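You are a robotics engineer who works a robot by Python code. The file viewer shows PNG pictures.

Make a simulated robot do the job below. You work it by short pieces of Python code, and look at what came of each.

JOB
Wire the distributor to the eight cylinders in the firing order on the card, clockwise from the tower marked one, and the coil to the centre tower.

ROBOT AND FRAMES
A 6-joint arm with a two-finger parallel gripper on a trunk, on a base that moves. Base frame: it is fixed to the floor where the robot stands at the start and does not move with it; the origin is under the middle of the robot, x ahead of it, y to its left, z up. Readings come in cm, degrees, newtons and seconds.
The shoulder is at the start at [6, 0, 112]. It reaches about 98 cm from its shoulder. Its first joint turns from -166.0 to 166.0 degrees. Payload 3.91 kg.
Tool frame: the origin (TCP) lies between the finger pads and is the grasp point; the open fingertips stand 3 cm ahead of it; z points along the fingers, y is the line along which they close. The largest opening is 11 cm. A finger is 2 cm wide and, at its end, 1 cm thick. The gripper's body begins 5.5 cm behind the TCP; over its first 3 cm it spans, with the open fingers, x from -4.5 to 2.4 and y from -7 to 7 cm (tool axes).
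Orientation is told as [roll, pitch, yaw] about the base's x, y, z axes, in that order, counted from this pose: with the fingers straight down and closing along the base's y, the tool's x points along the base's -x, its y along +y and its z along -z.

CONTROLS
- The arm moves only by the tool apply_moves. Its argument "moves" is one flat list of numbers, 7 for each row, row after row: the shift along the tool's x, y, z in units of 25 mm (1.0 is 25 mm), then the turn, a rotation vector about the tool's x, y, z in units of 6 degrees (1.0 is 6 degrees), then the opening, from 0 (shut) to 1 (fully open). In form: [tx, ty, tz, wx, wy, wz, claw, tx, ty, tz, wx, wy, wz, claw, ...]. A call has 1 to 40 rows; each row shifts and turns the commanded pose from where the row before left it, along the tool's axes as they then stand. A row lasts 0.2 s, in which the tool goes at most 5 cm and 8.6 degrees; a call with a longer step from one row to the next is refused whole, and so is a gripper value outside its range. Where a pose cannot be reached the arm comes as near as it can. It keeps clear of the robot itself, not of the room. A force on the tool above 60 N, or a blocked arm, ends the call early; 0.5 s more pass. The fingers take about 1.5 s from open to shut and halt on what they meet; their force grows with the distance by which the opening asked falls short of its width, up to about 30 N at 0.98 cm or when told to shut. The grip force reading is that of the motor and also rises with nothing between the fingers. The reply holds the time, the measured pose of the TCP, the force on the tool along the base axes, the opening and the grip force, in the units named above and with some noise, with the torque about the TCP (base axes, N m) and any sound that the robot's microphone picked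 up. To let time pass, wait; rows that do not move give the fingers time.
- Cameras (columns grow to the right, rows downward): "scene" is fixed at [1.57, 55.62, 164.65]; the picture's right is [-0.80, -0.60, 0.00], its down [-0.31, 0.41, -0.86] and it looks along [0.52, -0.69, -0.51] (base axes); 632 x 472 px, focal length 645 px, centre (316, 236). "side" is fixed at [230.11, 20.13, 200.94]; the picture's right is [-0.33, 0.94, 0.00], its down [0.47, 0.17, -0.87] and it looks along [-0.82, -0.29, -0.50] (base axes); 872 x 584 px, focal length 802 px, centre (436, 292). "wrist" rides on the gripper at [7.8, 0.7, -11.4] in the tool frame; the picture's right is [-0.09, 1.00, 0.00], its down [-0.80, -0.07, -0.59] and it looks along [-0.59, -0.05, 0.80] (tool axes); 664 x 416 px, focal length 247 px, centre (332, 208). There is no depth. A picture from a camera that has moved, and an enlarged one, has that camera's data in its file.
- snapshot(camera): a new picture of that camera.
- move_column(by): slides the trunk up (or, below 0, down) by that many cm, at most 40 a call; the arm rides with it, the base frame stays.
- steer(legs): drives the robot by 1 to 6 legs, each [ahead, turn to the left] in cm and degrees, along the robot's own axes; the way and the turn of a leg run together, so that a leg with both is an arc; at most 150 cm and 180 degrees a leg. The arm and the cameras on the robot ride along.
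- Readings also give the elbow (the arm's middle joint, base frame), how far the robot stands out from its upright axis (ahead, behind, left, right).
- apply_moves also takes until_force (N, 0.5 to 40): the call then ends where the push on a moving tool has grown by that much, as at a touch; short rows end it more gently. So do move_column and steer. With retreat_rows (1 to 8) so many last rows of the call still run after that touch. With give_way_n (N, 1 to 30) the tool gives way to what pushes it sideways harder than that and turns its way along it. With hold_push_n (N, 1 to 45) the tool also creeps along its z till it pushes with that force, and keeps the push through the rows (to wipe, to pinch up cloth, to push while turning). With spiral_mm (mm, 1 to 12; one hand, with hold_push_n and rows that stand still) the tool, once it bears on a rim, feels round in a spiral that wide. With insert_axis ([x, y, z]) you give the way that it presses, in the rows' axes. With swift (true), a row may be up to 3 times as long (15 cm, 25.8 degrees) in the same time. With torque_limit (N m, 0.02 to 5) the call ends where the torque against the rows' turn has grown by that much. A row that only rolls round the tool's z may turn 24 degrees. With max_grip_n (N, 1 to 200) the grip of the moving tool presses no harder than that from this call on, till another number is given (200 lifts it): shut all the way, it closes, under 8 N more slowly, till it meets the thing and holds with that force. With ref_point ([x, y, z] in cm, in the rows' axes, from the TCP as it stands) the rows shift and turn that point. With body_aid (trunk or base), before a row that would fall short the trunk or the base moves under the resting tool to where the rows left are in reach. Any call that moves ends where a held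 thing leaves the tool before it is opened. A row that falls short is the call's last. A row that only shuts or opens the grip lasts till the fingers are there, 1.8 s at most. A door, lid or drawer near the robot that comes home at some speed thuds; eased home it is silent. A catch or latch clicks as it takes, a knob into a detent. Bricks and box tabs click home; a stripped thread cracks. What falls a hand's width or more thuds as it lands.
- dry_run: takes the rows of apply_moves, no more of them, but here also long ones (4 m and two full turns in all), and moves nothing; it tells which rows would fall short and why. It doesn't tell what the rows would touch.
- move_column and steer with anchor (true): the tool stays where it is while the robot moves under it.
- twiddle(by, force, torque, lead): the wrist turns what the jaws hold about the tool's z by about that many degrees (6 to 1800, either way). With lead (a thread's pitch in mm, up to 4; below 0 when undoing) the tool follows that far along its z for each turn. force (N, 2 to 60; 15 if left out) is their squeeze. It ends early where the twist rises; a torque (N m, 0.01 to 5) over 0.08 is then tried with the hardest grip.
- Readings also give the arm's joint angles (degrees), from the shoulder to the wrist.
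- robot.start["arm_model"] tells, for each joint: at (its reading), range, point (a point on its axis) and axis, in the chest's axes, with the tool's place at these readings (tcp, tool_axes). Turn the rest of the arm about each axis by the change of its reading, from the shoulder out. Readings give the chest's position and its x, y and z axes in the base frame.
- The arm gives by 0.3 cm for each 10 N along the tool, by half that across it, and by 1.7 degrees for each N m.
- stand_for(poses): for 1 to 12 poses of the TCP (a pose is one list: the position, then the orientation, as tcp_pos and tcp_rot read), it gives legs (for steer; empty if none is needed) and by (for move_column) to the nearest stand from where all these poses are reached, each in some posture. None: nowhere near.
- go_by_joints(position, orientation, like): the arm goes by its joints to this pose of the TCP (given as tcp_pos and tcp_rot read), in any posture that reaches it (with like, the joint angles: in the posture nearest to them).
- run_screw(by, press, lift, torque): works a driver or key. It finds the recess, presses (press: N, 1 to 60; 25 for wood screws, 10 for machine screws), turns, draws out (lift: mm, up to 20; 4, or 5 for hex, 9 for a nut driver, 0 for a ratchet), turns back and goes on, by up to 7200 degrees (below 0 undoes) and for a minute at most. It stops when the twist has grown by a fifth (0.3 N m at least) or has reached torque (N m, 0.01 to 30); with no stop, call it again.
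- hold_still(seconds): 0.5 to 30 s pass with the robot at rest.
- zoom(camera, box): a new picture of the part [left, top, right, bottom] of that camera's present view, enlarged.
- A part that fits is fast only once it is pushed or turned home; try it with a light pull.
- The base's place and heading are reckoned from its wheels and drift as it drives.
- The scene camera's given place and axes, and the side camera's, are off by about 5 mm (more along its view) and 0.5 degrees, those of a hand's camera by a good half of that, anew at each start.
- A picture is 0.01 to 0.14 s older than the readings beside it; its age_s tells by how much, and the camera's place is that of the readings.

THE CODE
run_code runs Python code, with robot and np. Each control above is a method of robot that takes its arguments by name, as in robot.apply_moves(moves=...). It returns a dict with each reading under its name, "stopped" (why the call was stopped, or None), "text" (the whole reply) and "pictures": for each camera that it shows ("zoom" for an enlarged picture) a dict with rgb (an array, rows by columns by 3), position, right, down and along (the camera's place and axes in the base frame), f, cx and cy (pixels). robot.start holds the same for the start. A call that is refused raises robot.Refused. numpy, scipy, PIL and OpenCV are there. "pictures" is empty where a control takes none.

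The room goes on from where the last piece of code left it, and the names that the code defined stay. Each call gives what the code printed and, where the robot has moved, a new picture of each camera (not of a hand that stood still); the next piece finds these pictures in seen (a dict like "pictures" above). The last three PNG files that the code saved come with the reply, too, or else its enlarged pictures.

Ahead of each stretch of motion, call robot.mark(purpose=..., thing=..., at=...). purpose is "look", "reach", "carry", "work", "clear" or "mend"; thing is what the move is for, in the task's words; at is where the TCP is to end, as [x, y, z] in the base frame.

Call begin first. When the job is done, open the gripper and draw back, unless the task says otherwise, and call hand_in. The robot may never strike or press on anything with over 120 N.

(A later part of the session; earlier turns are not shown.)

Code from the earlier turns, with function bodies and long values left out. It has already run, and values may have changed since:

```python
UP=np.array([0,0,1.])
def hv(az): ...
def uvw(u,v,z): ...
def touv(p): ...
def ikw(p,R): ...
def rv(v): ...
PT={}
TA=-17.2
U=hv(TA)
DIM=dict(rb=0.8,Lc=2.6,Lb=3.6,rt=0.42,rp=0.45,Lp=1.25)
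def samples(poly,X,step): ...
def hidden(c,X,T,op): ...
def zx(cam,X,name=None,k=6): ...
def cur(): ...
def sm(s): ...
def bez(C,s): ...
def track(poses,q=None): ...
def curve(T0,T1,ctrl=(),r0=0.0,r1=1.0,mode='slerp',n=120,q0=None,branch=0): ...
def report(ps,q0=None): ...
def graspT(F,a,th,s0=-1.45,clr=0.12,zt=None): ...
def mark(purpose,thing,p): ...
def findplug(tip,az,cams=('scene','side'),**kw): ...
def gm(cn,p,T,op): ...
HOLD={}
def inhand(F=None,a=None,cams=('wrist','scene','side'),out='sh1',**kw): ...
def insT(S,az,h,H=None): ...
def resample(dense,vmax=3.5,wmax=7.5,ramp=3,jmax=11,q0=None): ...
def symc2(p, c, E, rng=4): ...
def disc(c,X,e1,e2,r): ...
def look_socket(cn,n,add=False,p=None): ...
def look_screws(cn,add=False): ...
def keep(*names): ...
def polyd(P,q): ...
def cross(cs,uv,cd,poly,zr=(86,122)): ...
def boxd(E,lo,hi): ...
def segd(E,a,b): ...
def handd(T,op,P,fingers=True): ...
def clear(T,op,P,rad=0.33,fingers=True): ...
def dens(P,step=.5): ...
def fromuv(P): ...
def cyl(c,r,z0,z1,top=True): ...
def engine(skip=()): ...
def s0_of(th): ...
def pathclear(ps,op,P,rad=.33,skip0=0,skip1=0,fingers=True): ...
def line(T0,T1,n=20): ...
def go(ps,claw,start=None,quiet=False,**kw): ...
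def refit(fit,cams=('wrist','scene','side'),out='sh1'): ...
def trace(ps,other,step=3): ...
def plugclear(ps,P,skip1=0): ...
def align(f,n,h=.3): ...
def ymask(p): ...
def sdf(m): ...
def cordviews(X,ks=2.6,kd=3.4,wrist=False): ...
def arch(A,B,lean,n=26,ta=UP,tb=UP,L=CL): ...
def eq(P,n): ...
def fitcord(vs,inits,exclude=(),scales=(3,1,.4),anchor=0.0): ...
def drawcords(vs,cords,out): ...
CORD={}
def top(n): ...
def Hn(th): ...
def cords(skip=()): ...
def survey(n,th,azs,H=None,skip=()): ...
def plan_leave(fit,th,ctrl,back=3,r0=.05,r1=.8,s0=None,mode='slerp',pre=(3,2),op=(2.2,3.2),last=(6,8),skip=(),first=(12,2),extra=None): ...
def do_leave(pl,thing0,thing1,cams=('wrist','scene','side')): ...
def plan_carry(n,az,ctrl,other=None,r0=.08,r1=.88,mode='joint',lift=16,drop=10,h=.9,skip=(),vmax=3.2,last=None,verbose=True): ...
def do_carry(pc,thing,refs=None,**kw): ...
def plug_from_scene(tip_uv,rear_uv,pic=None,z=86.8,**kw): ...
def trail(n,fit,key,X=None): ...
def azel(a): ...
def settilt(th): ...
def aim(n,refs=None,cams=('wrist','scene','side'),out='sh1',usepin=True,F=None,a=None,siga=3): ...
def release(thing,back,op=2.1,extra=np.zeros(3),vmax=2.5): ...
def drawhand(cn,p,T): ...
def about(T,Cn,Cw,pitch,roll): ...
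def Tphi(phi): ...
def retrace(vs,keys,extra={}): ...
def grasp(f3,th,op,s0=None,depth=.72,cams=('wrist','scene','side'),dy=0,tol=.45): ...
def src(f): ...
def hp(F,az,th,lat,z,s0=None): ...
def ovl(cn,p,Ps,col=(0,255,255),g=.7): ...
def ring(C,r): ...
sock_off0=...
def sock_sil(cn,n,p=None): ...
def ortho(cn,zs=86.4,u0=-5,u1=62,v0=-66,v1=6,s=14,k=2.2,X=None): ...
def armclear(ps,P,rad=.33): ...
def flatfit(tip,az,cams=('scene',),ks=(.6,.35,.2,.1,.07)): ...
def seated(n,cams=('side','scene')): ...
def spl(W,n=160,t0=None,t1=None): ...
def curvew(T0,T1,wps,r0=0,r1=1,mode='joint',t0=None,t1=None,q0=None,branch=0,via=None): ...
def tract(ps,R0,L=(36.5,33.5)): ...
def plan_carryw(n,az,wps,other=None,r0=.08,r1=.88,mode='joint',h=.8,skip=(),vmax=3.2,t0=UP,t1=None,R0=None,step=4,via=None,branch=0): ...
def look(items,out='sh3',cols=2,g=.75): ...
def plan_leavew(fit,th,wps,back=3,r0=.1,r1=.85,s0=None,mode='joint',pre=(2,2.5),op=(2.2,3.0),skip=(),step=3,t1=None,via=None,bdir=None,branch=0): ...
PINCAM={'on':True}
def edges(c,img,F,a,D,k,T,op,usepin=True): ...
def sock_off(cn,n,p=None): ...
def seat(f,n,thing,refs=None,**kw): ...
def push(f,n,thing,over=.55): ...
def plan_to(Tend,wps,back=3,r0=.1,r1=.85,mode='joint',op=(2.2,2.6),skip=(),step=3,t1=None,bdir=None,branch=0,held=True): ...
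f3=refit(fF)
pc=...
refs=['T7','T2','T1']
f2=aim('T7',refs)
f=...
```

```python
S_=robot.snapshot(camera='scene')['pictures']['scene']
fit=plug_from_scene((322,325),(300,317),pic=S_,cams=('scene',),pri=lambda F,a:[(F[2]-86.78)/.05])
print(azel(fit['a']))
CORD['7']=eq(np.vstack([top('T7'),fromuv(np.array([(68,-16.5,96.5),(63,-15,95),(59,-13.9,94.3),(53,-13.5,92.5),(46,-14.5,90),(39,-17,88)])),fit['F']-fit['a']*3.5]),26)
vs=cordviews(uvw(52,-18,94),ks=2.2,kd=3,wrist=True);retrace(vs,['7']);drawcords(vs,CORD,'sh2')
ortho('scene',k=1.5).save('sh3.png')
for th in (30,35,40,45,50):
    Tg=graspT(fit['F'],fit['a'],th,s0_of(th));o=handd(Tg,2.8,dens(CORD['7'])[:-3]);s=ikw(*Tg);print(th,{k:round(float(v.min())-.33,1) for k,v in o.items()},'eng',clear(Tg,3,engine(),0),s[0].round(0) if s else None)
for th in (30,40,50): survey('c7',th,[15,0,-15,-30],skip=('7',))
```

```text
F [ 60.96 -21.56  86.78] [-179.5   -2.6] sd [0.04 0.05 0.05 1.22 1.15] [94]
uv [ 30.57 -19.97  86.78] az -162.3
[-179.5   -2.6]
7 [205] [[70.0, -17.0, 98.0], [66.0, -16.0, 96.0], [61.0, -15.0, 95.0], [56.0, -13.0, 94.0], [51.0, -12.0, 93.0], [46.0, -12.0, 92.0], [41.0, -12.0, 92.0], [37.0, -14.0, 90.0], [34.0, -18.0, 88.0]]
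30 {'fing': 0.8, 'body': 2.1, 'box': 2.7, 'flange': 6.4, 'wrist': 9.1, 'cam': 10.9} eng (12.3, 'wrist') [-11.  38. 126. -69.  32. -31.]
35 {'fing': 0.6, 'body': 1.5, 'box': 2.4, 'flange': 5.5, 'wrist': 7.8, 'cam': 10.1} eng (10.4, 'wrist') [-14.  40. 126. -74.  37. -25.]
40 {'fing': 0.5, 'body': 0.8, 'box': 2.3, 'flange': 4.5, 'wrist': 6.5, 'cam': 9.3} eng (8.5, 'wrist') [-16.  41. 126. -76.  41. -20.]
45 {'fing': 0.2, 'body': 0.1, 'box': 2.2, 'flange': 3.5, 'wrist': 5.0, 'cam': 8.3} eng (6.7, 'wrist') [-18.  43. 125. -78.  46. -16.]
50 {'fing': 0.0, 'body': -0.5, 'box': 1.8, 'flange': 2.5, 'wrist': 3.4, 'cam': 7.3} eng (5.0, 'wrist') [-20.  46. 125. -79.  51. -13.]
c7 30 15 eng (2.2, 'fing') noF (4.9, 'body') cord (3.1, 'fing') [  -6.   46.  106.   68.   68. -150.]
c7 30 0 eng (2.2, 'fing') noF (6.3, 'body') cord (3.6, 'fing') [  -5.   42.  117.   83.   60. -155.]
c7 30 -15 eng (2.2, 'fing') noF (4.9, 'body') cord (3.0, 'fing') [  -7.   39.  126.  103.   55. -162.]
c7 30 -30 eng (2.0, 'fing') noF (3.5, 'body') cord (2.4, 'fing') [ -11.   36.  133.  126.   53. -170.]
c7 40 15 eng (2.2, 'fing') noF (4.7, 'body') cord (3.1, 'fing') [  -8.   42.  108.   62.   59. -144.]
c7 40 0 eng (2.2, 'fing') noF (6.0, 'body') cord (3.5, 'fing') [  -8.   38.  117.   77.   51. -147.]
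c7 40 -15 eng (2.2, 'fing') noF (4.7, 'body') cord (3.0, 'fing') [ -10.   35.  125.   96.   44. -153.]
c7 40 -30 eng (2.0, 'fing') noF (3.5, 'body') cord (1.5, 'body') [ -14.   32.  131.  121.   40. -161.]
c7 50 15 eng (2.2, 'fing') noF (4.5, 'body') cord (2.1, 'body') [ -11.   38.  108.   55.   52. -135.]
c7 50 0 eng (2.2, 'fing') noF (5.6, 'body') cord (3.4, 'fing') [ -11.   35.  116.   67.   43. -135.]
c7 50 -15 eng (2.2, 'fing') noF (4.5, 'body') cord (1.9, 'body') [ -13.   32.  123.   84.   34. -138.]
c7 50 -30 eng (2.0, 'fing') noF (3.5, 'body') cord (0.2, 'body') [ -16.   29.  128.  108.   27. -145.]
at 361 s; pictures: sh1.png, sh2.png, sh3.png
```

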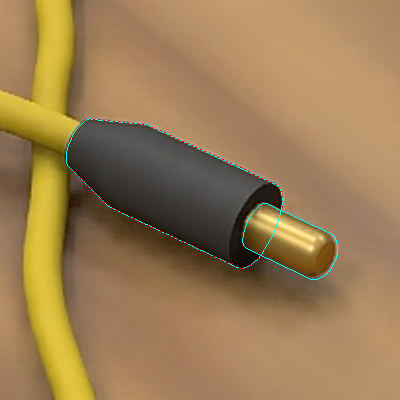

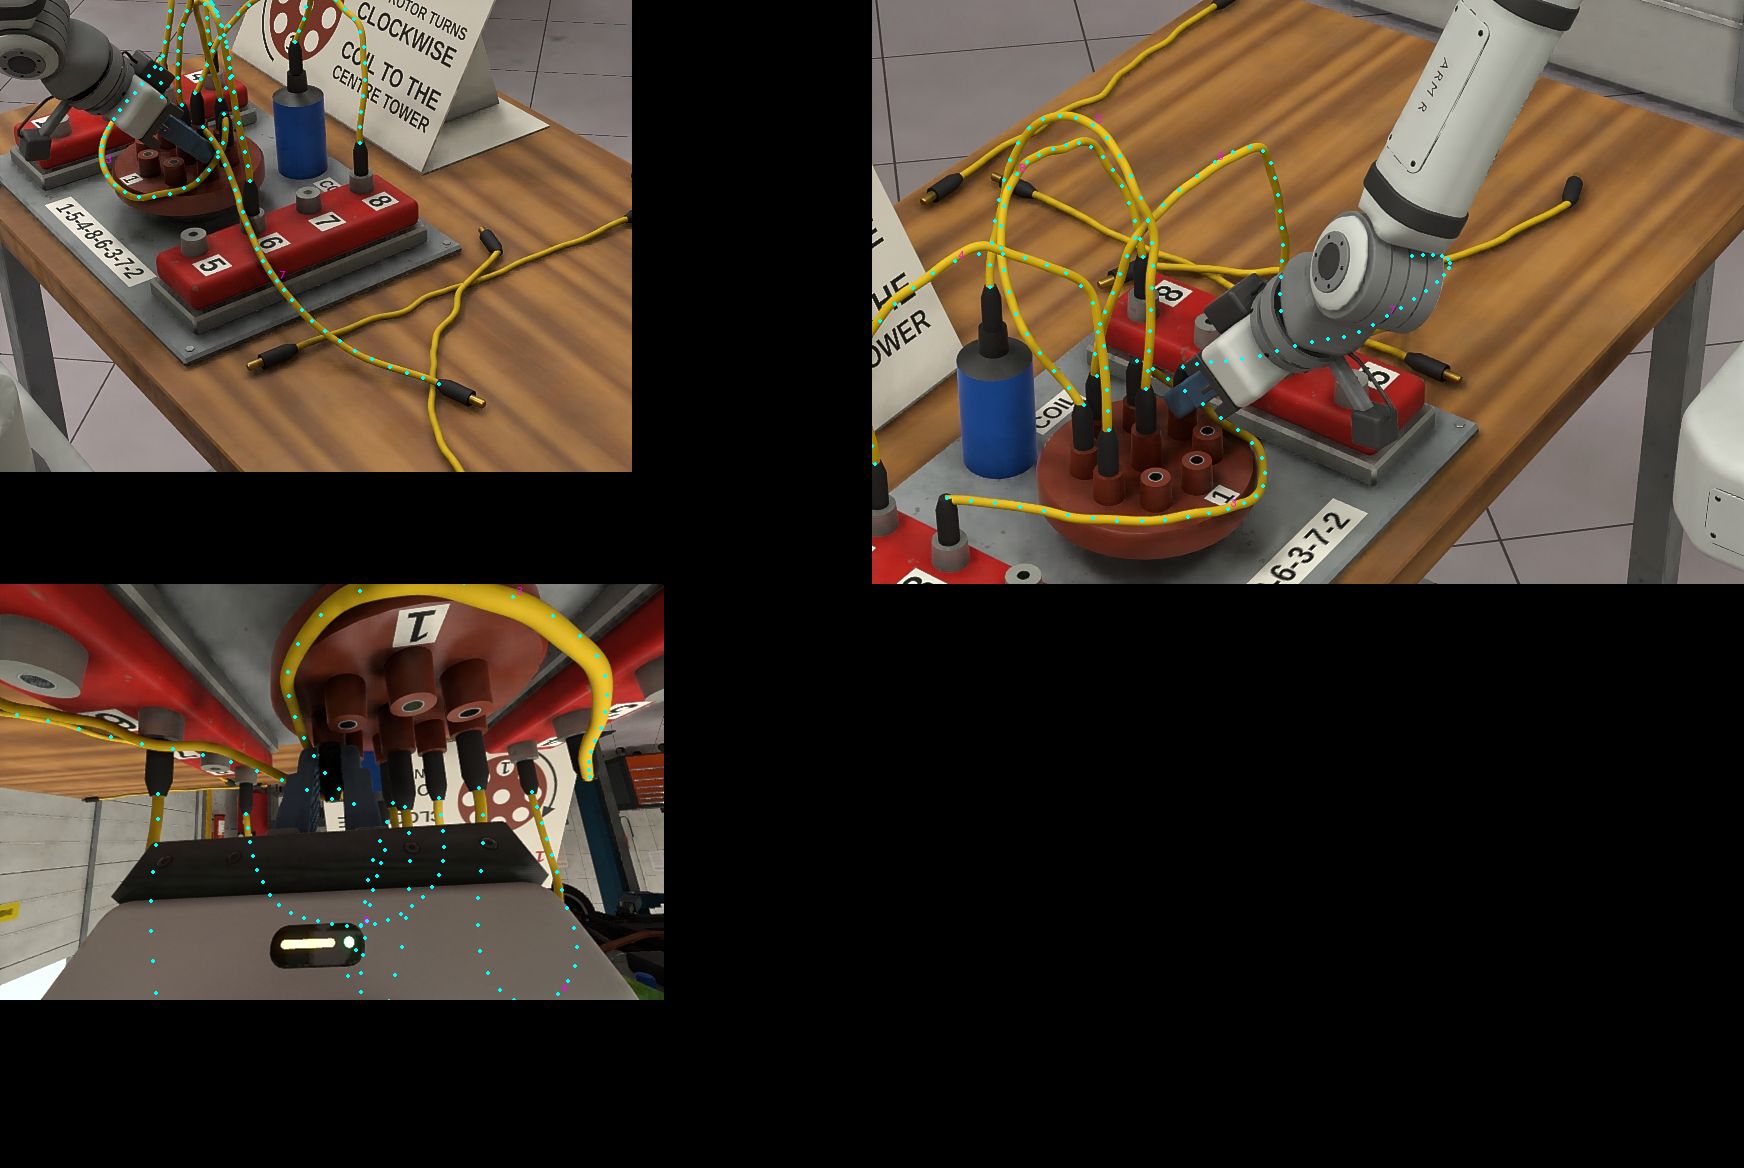

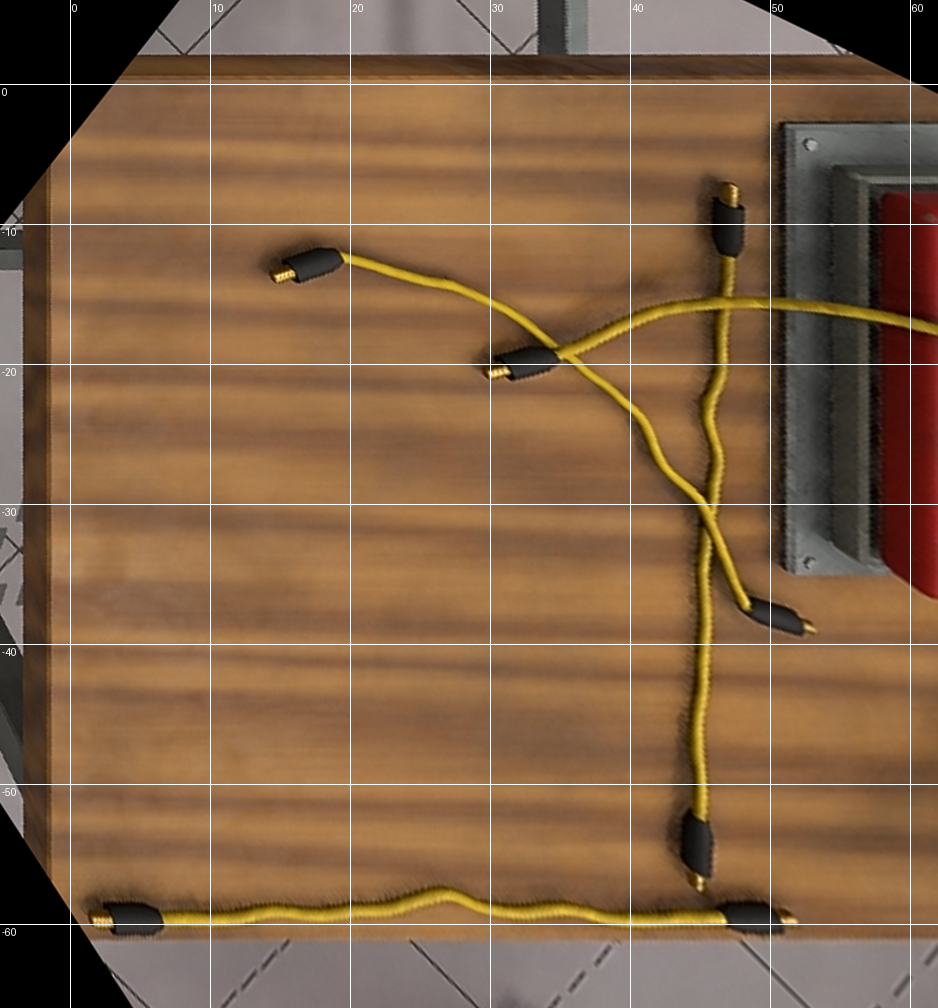

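```python
fit['a']=hv(azel(fit['a'])[0])
pl=plan_leavew(fit,38,[uvw(65,-5,107),uvw(50,-7,107),uvw(37,-15,101)],back=5,r0=.08,r1=.85,mode='slerp',op=(2.2,2.2))
```

```text
rows 27 margin 8.7 min|q5| 33.9 max dq [ 3.  5.  3.  6.  2. 11.] end [-17.  35. 127. -68.  41. -29.]
cords ((2.2, 'fing'), 26) engine ((3.4, 'fing'), 2) arm (8.0, 26) (11.1, 26) end cords (0.4, 'fing') end eng (9.2, 'wrist')
[ 70. -14.  99.] cam [ 72.   1. 102.] tool -92 -48 [-55.  30. 122. -87.  34. 136.] (-0.2, 'fing') (0.4, 'fing')
[ 69.  -8. 105.] cam [ 70.   6. 108.] tool -92 -48 [-61.  19. 128. -76.  38. 128.] (6.0, 'fing') (6.3, 'fing')
[ 64.  -5. 107.] cam [ 62.   9. 113.] tool -92 -56 [-59.   8. 135. -61.  35.  96.] (7.5, 'fing') (10.8, 'fing')
[ 59.  -4. 108.] cam [ 56.   8. 115.] tool -97 -62 [-53.   3. 138. -47.  34.  64.] (7.9, 'fing') (11.0, 'fing')
[ 54.  -5. 108.] cam [ 50.   5. 117.] tool -110 -67 [-45.   2. 138. -37.  36.  31.] (9.1, 'fing') (10.9, 'fing')
[ 49.  -7. 107.] cam [ 45.   1. 119.] tool -133 -69 [-37.   4. 136. -33.  41.   1.] (9.1, 'box') (12.1, 'fing')
[ 44. -10. 106.] cam [ 41.  -5. 120.] tool -153 -64 [-30.   9. 134. -38.  45. -20.] (10.0, 'fing') (14.6, 'fing')
[ 39. -13. 103.] cam [ 38. -11. 118.] tool -161 -56 [-24.  17. 132. -50.  47. -35.] (8.2, 'fing') (14.8, 'box')
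[ 35. -18.  96.] cam [ 35. -17. 111.] tool -162 -52 [-17.  30. 128. -64.  43. -33.] (4.2, 'fing') (12.4, 'wrist')
[ 35. -19.  93.] cam [ 35. -18. 108.] tool -162 -52 [-17.  35. 127. -68.  41. -29.] (2.2, 'fing') (10.6, 'wrist')
at 361 s; pictures: none, as the robot has not moved
```

```python
f3=do_leave(pl,'lead for cylinder 7, distributor end','lead for cylinder 7, cylinder end')
look([('scene',PT['T7'],8),('side',PT['T7'],8)])
```

```text
t 362.1 stop None err [-0.19 -0.12  0.05] [0.06 0.13 0.03] F [0.7, 0.8, 1.7] Tq [-0.02, -0.01, 0.0] open 2.12 0.1 None
t 367.9 stop None err [-0.01 -0.13  0.11] [-0.06 -0.09 -0.3 ] F [0.1, -0.4, -0.1] Tq [0.01, 0.0, 0.04] open 2.17 0.0 None
moved [-0.9  -0.31 -0.16] F [ 60.06 -21.87  86.62] [179.3  -0.8] [121, 96, 53] [0.01 0.01 0.02 0.27 0.55]
at 368 s; pictures: scene, wrist, side, sh1.png, wz.png, sh3.png
```

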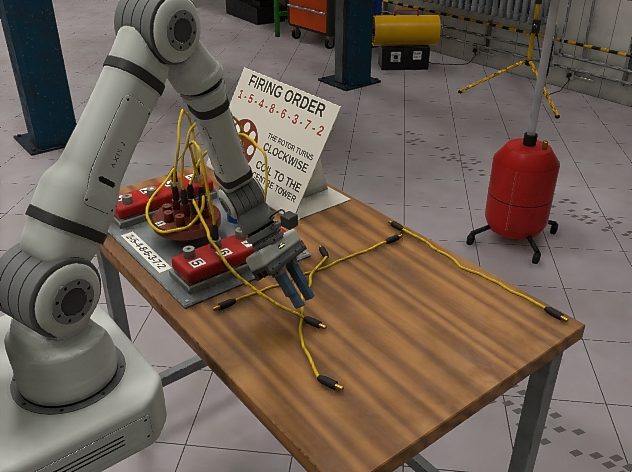

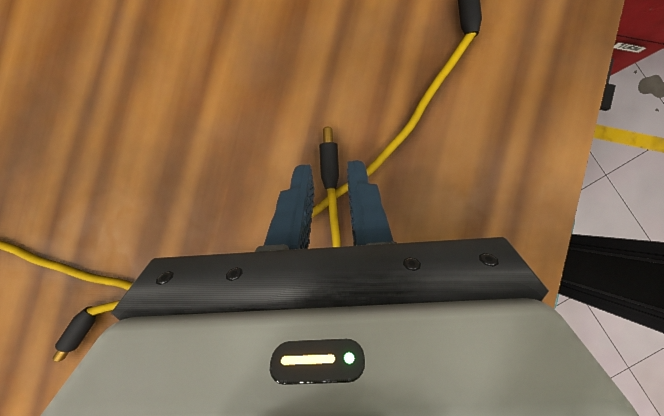

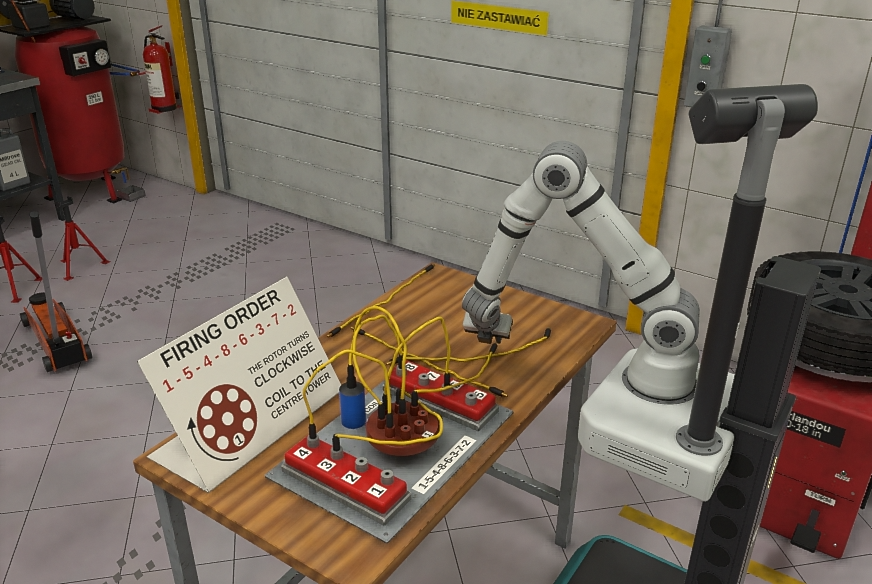

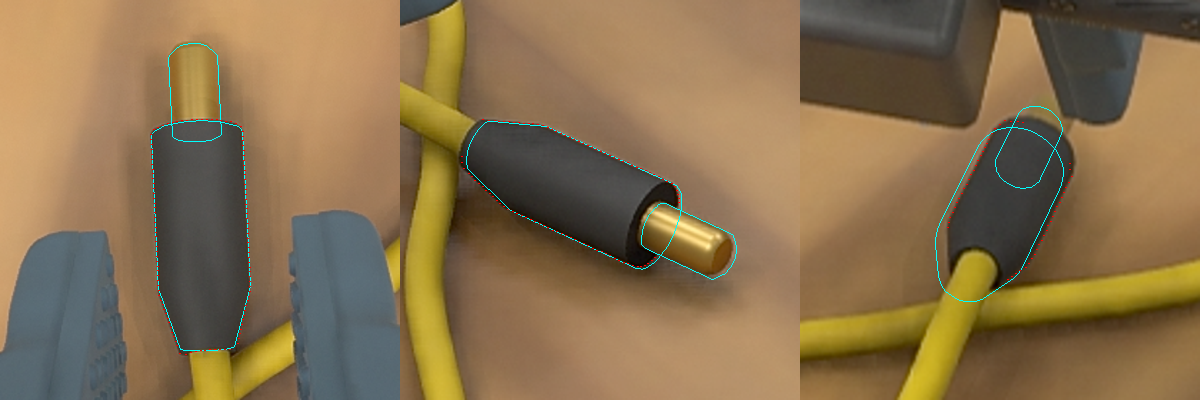

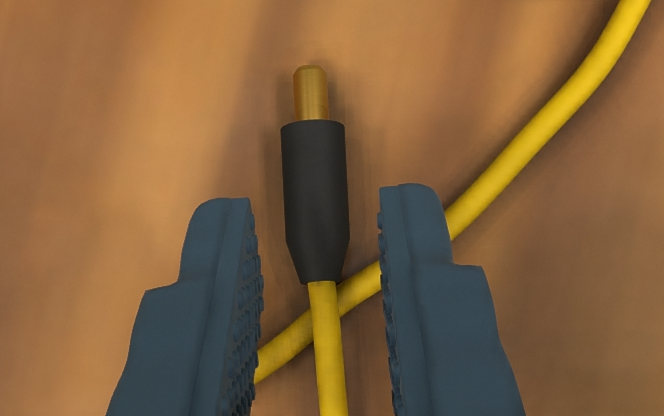

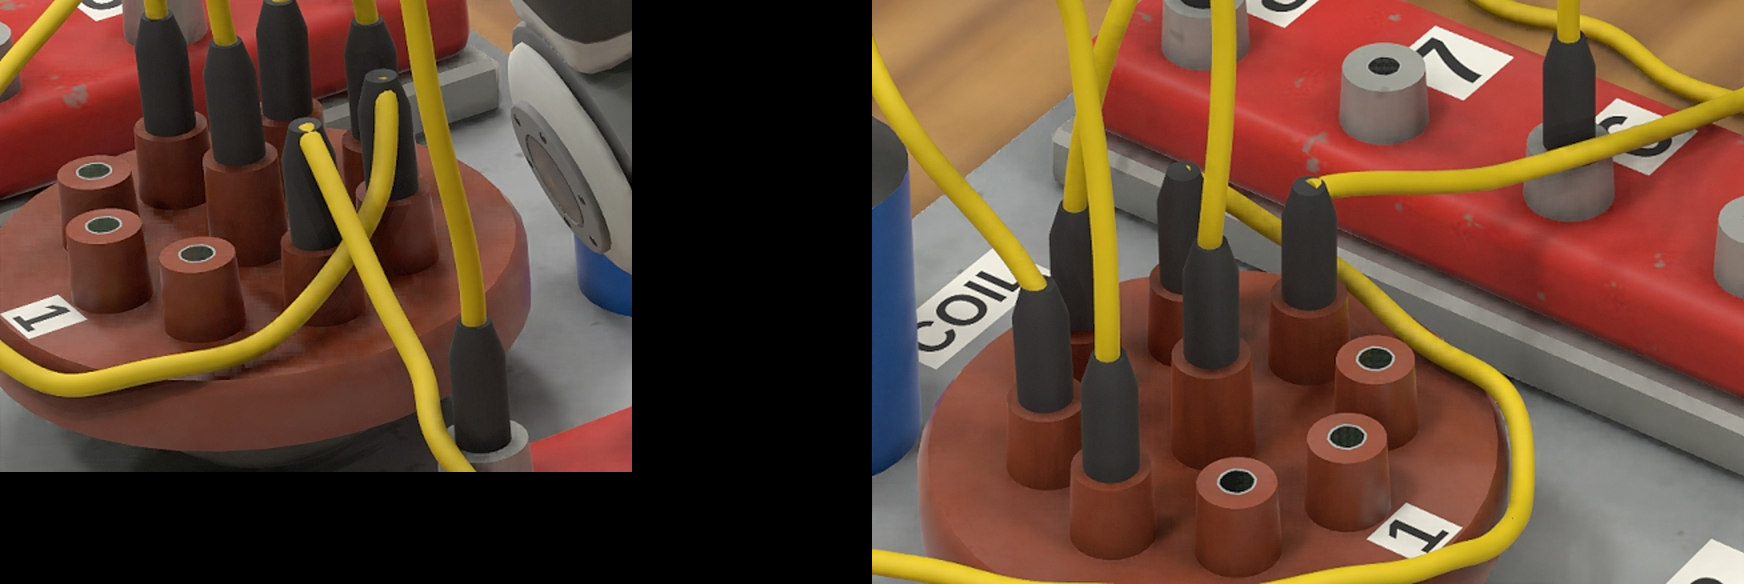

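```python
f3['F'][2]=86.78
f=grasp(f3,38,2.2,depth=.68,cams=('wrist','scene'))
if f is not None:
    settilt(np.degrees(np.arctan2(HOLD['a'][2],HOLD['a'][0]))); print(HOLD)
    Th=insT(PT['c7'],TA+3,DIM['Lp']+.8);hin=hv(TA+3);print(touv(Th[0]))
    pc=plan_carryw('c7',3,[uvw(36,-21,98),uvw(44,-23,104.5),uvw(53,-22.8,103.5)],other='T7',r0=.1,r1=.85,mode='slerp',t1=hin*.5-UP*.8,skip=('7',),step=2)
```

```text
t 370.4 stop None err [-0.04  0.01  0.06] [-0.18 -0.09  0.44] F [-0.3, 0.3, -0.3] Tq [0.05, -0.01, 0.06] open 2.17 0.0 None
open 1.34 30.2 [1.0, 0.2, 0.3]
in hand F [ 0.78 -0.01  3.75] tilt 43.7 yaw 0.1 sd [0.01 0.01 0.02 0.26 1.39] [61, 37]
moved [ 0.07  0.09 -0.17] [179.6  -5.8]
{'F': array([ 0.78, -0.  ,  3.75]), 'a': array([0.72, 0.  , 0.69])}
[ 57.27 -21.99  99.27]
rows 19 margin 21.8 min|q5| 35.7 max dq [ 2.  4.  2. 10.  3. 10.] end [  -9.   35.  115.   69.   50. -139.]
cords ((4.0, 'fing'), 18) engine ((2.6, 'fing'), 18) plug-eng (2.8, 16) plug-cords (5.6, 16) arm (9.4, 0) (10.7, 0)
seated: eng (2.3, 'fing') cords (3.4, 'fing') [  -9.   37.  115.   71.   49. -142.]
[ 30. -20.  87.] pin -163,-6 tool -163,-52 q [-14.  40. 125. -74.  40. -24.] c (8.9, 'wrist') span 39 in tool [-21.  -8. -33.]
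[ 31. -21.  91.] pin -163,-8 tool -163,-55 q [-14.  34. 125. -64.  40. -35.] c (9.3, 'wrist') span 37 in tool [-24.  -7. -28.]
[ 34. -22.  95.] pin -165,-20 tool -162,-66 q [-12.  27. 122. -43.  36. -55.] c (12.1, 'wrist') span 34 in tool [-29.  -5. -19.]
[ 36. -22.  97.] pin -166,-30 tool -158,-77 q [ -9.  24. 119. -23.  36. -75.] c (15.2, 'wrist') span 32 in tool [-31.  -3. -11.]
[ 39. -23.  99.] pin -167,-42 tool -105,-87 q [ -7.  23. 116.  -2.  39. -92.] c (16.3, 'box') span 29 in tool [-31.  -0.  -2.]
[ 43. -23. 100.] pin -168,-56 tool -3,-77 q [  -4.   23.  113.   18.   44. -107.] c (15.2, 'fing') span 27 in tool [-27.   2.   7.]
[ 47. -23. 101.] pin -169,-70 tool 2,-63 q [  -3.   24.  112.   36.   49. -118.] c (11.4, 'fing') span 23 in tool [-21.   4.  12.]
[ 53. -23. 101.] pin -170,-84 tool 3,-49 q [  -4.   28.  113.   54.   53. -129.] c (7.1, 'fing') span 19 in tool [-14.   5.  13.]
[ 58. -22.  98.] pin 9,-90 tool 3,-44 q [  -7.   32.  114.   66.   52. -136.] c (4.5, 'fing') span 14 in tool [-12.   5.   9.]
[ 59. -22.  96.] pin 9,-90 tool 3,-44 q [  -9.   35.  115.   69.   50. -139.] c (4.0, 'fing') span 12 in tool [-12.   5.   7.]
[ 59. -22.  96.] pin 9,-90 tool 3,-44 q [  -9.   35.  115.   69.   50. -139.] c (4.0, 'fing') span 12 in tool [-12.   5.   7.]
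at 371 s; pictures: scene, wrist, side, sh1.png
```

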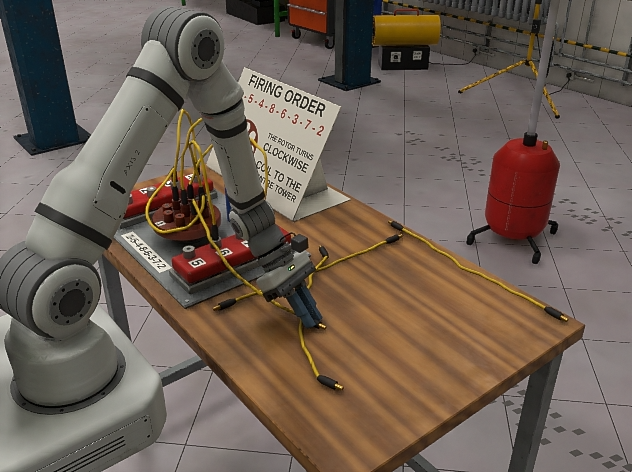

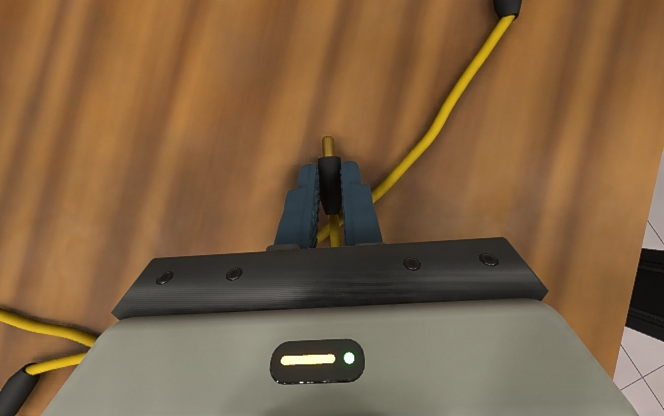

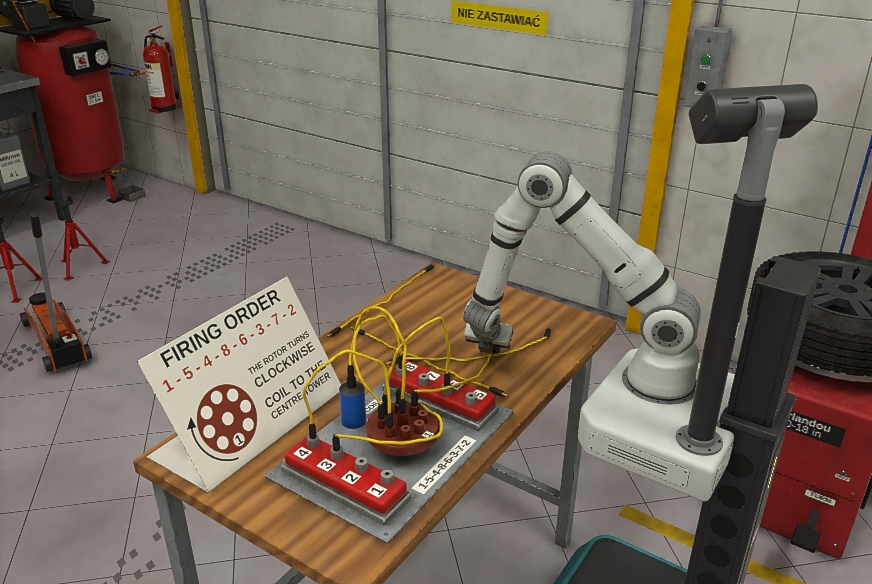

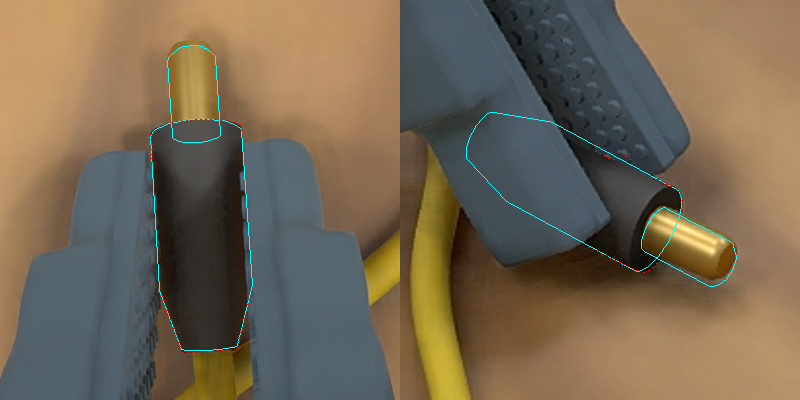

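```python
f=inhand(f['F'],hv(azel(f['a'])[0]),cams=('wrist','scene'),siga=4,ks=(.2,.12,.07),usepin=True,out='sh2');HOLD.update(F=f['Ft'],a=f['at']);settilt(np.degrees(np.arctan2(HOLD['a'][2],HOLD['a'][0])))
pc=plan_carryw('c7',3,[uvw(37,-21,97.5),uvw(45,-23,104),uvw(53,-22.8,103.3)],other='T7',r0=.08,r1=.85,mode='slerp',t0=UP*.9+U*.3,t1=hin*.5-UP*.8,skip=('7',),step=4)
refs=['c7']
if pc['ok']: f=do_carry(pc,'lead for cylinder 7, cylinder end',refs)
look([('scene',uvw(58,-18,98),3.5),('side',uvw(60,-18,98),5)])
```

```text
in hand F [ 0.82 -0.01  3.76] tilt 40.7 yaw 0.2 sd [0.01 0.   0.01 0.14 0.67] [92, 73]
rows 19 margin 21.9 min|q5| 34.1 max dq [ 2.  4.  1. 11.  3. 11.] end [  -8.   36.  115.   71.   53. -142.]
cords ((4.1, 'fing'), 18) engine ((2.6, 'fing'), 18) plug-eng (2.8, 16) plug-cords (5.6, 16) arm (8.7, 1) (10.5, 0)
seated: eng (2.2, 'fing') cords (3.5, 'fing') [  -8.   38.  115.   73.   52. -145.]
[ 30. -20.  87.] pin -163,-3 tool -163,-52 q [-14.  40. 125. -73.  40. -24.] c (8.6, 'wrist') span 39 in tool [-21.  -8. -33.]
[ 35. -21.  94.] pin -165,-19 tool -161,-68 q [-12.  28. 122. -41.  35. -57.] c (11.8, 'wrist') span 33 in tool [-29.  -5. -19.]
[ 40. -22.  98.] pin -167,-41 tool -69,-87 q [ -7.  23. 117.   1.  37. -95.] c (15.9, 'box') span 29 in tool [-31.  -0.  -2.]
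[ 48. -23. 101.] pin -169,-69 tool 2,-61 q [  -2.   25.  113.   39.   49. -122.] c (11.2, 'fing') span 23 in tool [-21.   4.  12.]
[ 58. -22.  98.] pin 16,-90 tool 3,-41 q [  -6.   33.  115.   68.   55. -139.] c (4.5, 'fing') span 14 in tool [-11.   5.  10.]
[ 59. -22.  96.] pin 16,-90 tool 3,-41 q [  -8.   36.  115.   71.   53. -142.] c (4.1, 'fing') span 12 in tool [-12.   5.   7.]
t 375.2 stop None err [-0.05 -0.05 -0.09] [-0.14  0.42 -0.09] F [-1.5, -0.6, -0.1] Tq [0.05, 0.02, -0.02] open 1.34 30.4 None
refs [] shift [0. 0. 0.]
in hand [0.97 0.01 3.5 ] 38.9 tip-socket [-0.4   0.03  0.75] lean [-2.1  0.4] [96, 41, 85] [0.01 0.01 0.01 0.16 0.37]
at 375 s; pictures: scene, wrist, side, sh2.png, sh1.png, sh3.png
```

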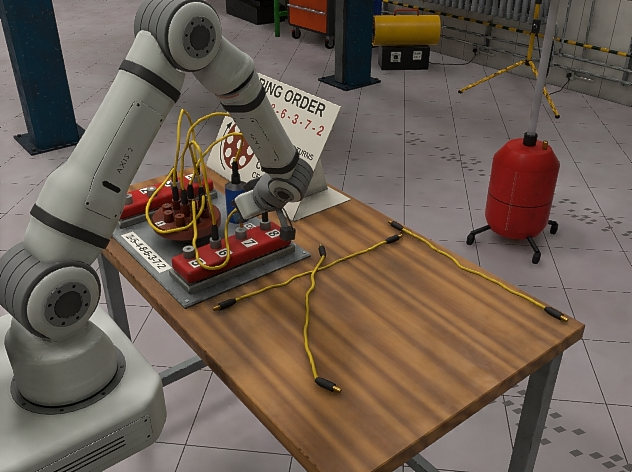

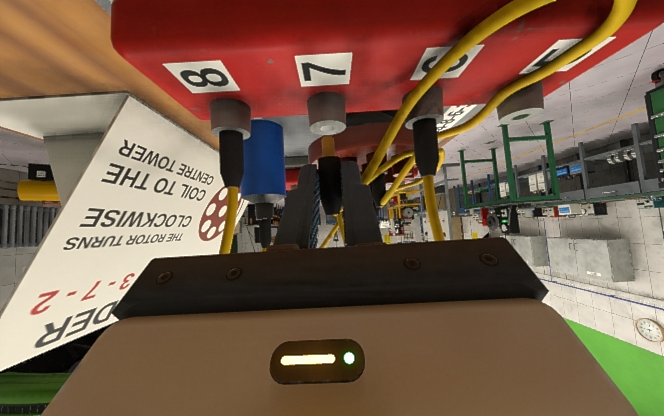

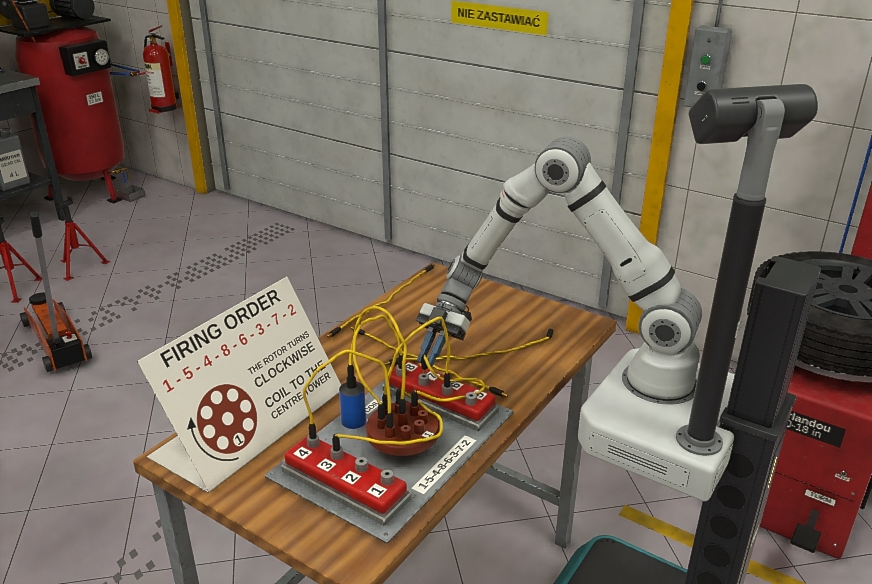

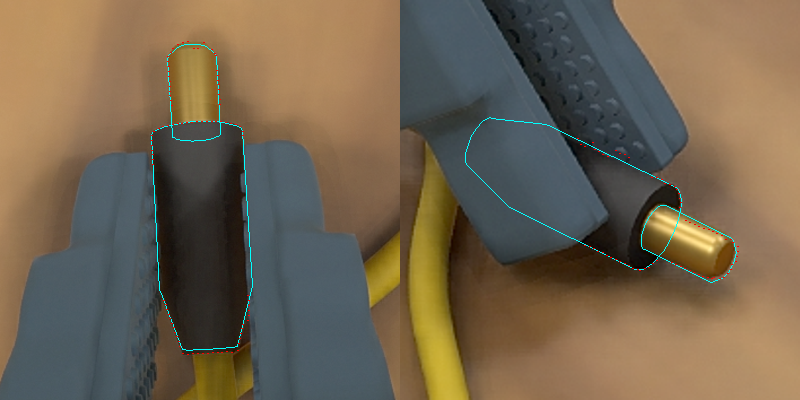

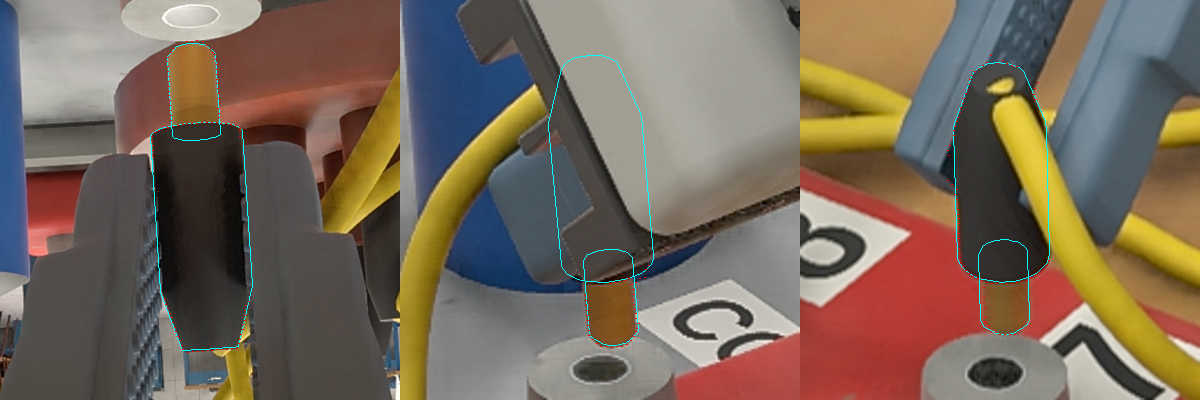

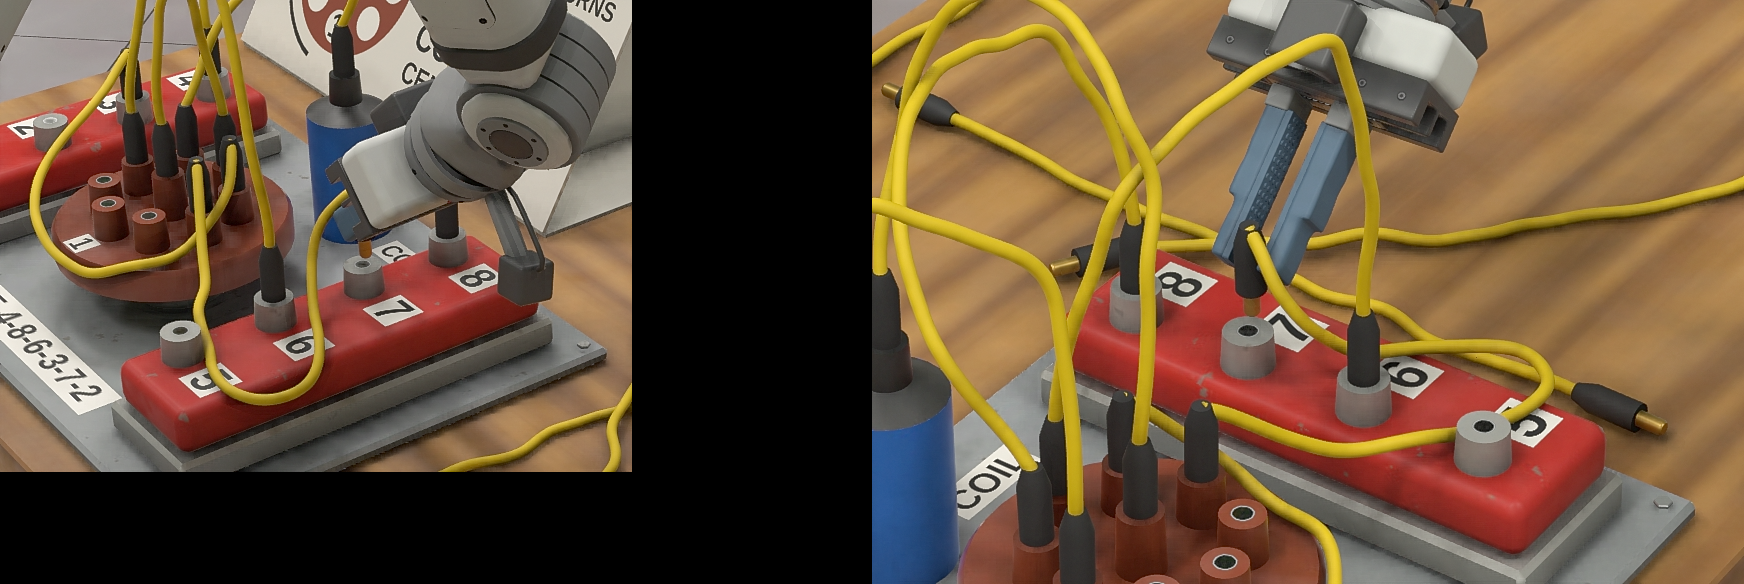

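```python
def sock_off(cn,n,p=None):
    if cn=='wrist' and n[0]=='c':
        T=cur();C=T[0]+T[1]@np.array([7.8,.7,-11.4]);v=C-PT[n]
        if np.degrees(np.arctan2(v[2],np.linalg.norm(v[:2])))<16: return sock_sil(cn,n,p)
        o=sock_off0(cn,n,p)
        return o if o[1]<.4 else sock_sil(cn,n,p)
    return sock_off0(cn,n,p)
refs=['c7','c8'];f2=aim('c7',refs)
if np.linalg.norm(f2['tip']-f['tip'])<.2: ok,f=seat(f2,'c7','lead for cylinder 7, cylinder end',refs)
```

```text
refs [('c7', [-0.04, -0.01]), ('c8', [0.02, -0.01])] shift [-0.11  0.07  0.07]
in hand [ 0.92 -0.    3.63] 38.1 tip-socket [-0.41  0.06  0.77] lean [-2.9  0.6] [98, 36, 87] [0.01 0.   0.01 0.15 0.33]
t 376.2 stop None err [-0.08 -0.01  0.02] [ 0.21 -0.17 -0.05] F [0.0, -0.9, -0.3] Tq [0.0, 0.04, -0.03] open 1.34 30.2 None
refs [('c7', [-0.02, -0.01]), ('c8', [-0.01, -0.01])] shift [-0.02  0.03  0.03]
in hand [ 0.91 -0.    3.63] 38.4 tip-socket [ 0.03 -0.04  0.29] lean [0.4 0.1] [98, 17, 98] [0.01 0.   0.   0.14 0.33]
t 377.3 stop None err [ 0.05 -0.16  0.07] [-0.18 -0.06 -0.02] F [-0.3, 0.2, 3.1] Tq [-0.02, -0.09, 0.04] open 1.34 30.2 None
t 378.8 stop None err [-0.15 -0.02  0.52] [-0.4  -0.63  0.02] F [-0.4, -1.4, 17.3] Tq [-0.1, -0.32, -0.02] open 1.34 30.1 snap
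in hand F [0.91 0.02 3.63] tilt 38.9 yaw 0.4 sd [0.03 0.01 0.01 0.27 0.67] [60, 0, 77]
face [-0.1  -0.06 -0.03] [ -4.8 -88.4] SNAP
at 379 s; pictures: scene, wrist, side, sh2.png, sh1.png
```

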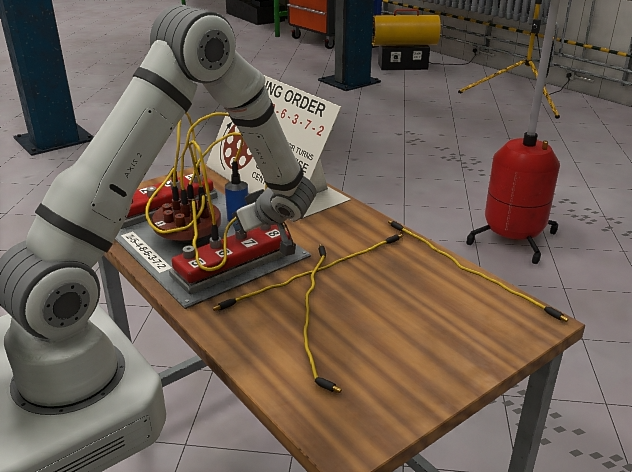

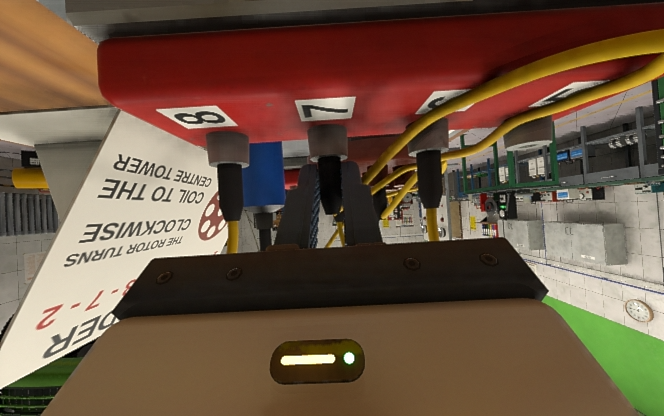

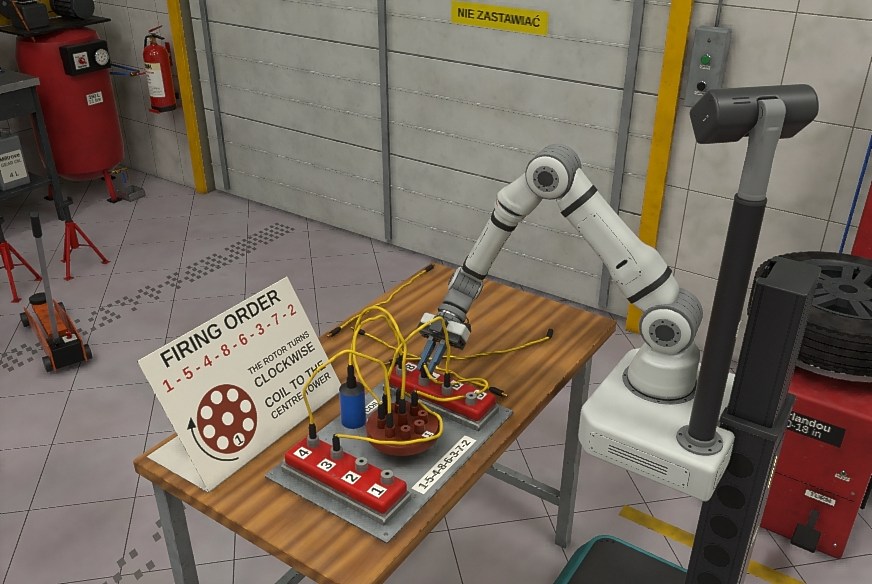

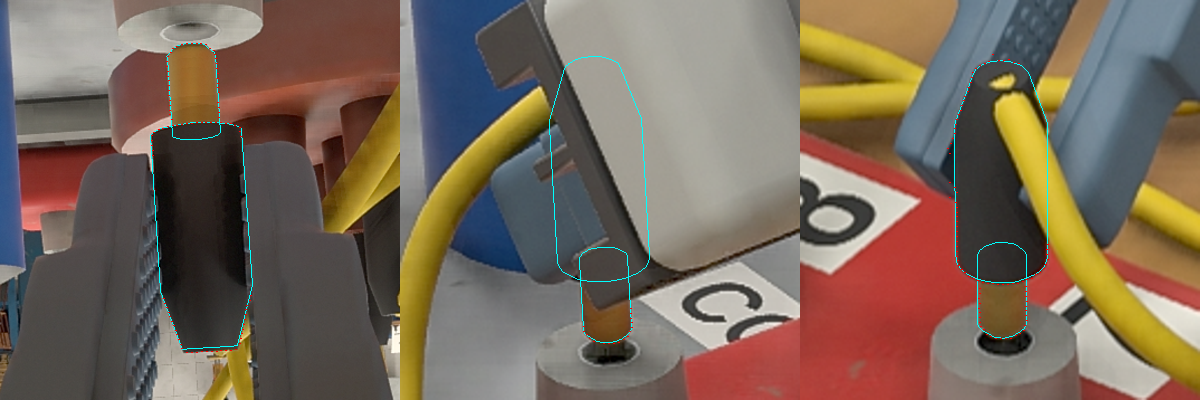

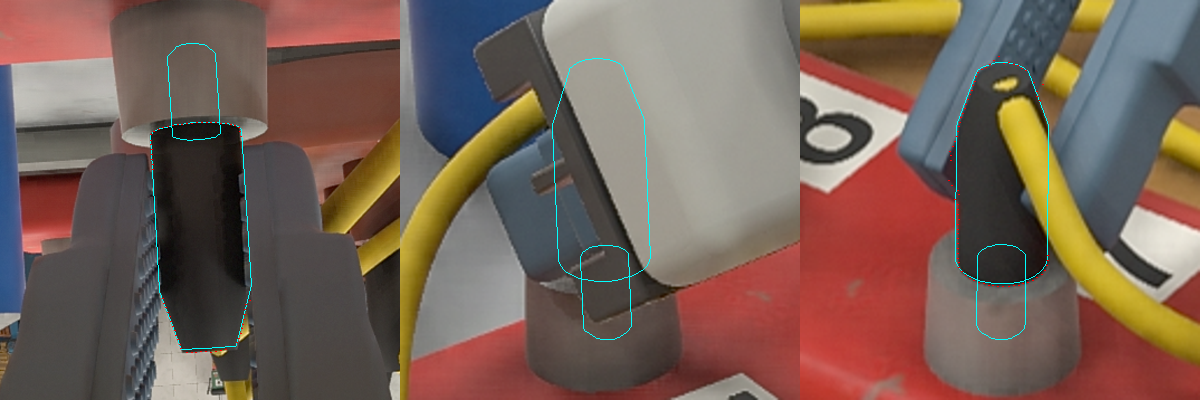

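```python
ortho('scene',k=1.5).save('sh3.png')
init=eq(np.vstack([top('T7'),fromuv(np.array([(66,-14,95),(60,-11.5,93),(55,-10,92.5),(52,-12,92.5),(54,-15.5,92.8),(57,-18,94),(59.8,-20.5,96.5)])),top('c7')]),26)
vs=cordviews(uvw(60,-18,96),ks=3.5,kd=5,wrist=True);CORD['7']=init;retrace(vs,['7']);drawcords(vs,CORD,'sh2')
look([('scene',uvw(50,-38,87),9),('side',uvw(50,-38,87),10)],out='sh1')
```

```text
7 [79] [[70.0, -17.0, 98.0], [67.0, -15.0, 96.0], [63.0, -13.0, 94.0], [59.0, -11.0, 93.0], [55.0, -9.0, 92.0], [51.0, -10.0, 93.0], [54.0, -14.0, 93.0], [57.0, -16.0, 96.0], [59.0, -20.0, 97.0]]
at 379 s; pictures: sh3.png, sh2.png, sh1.png
```

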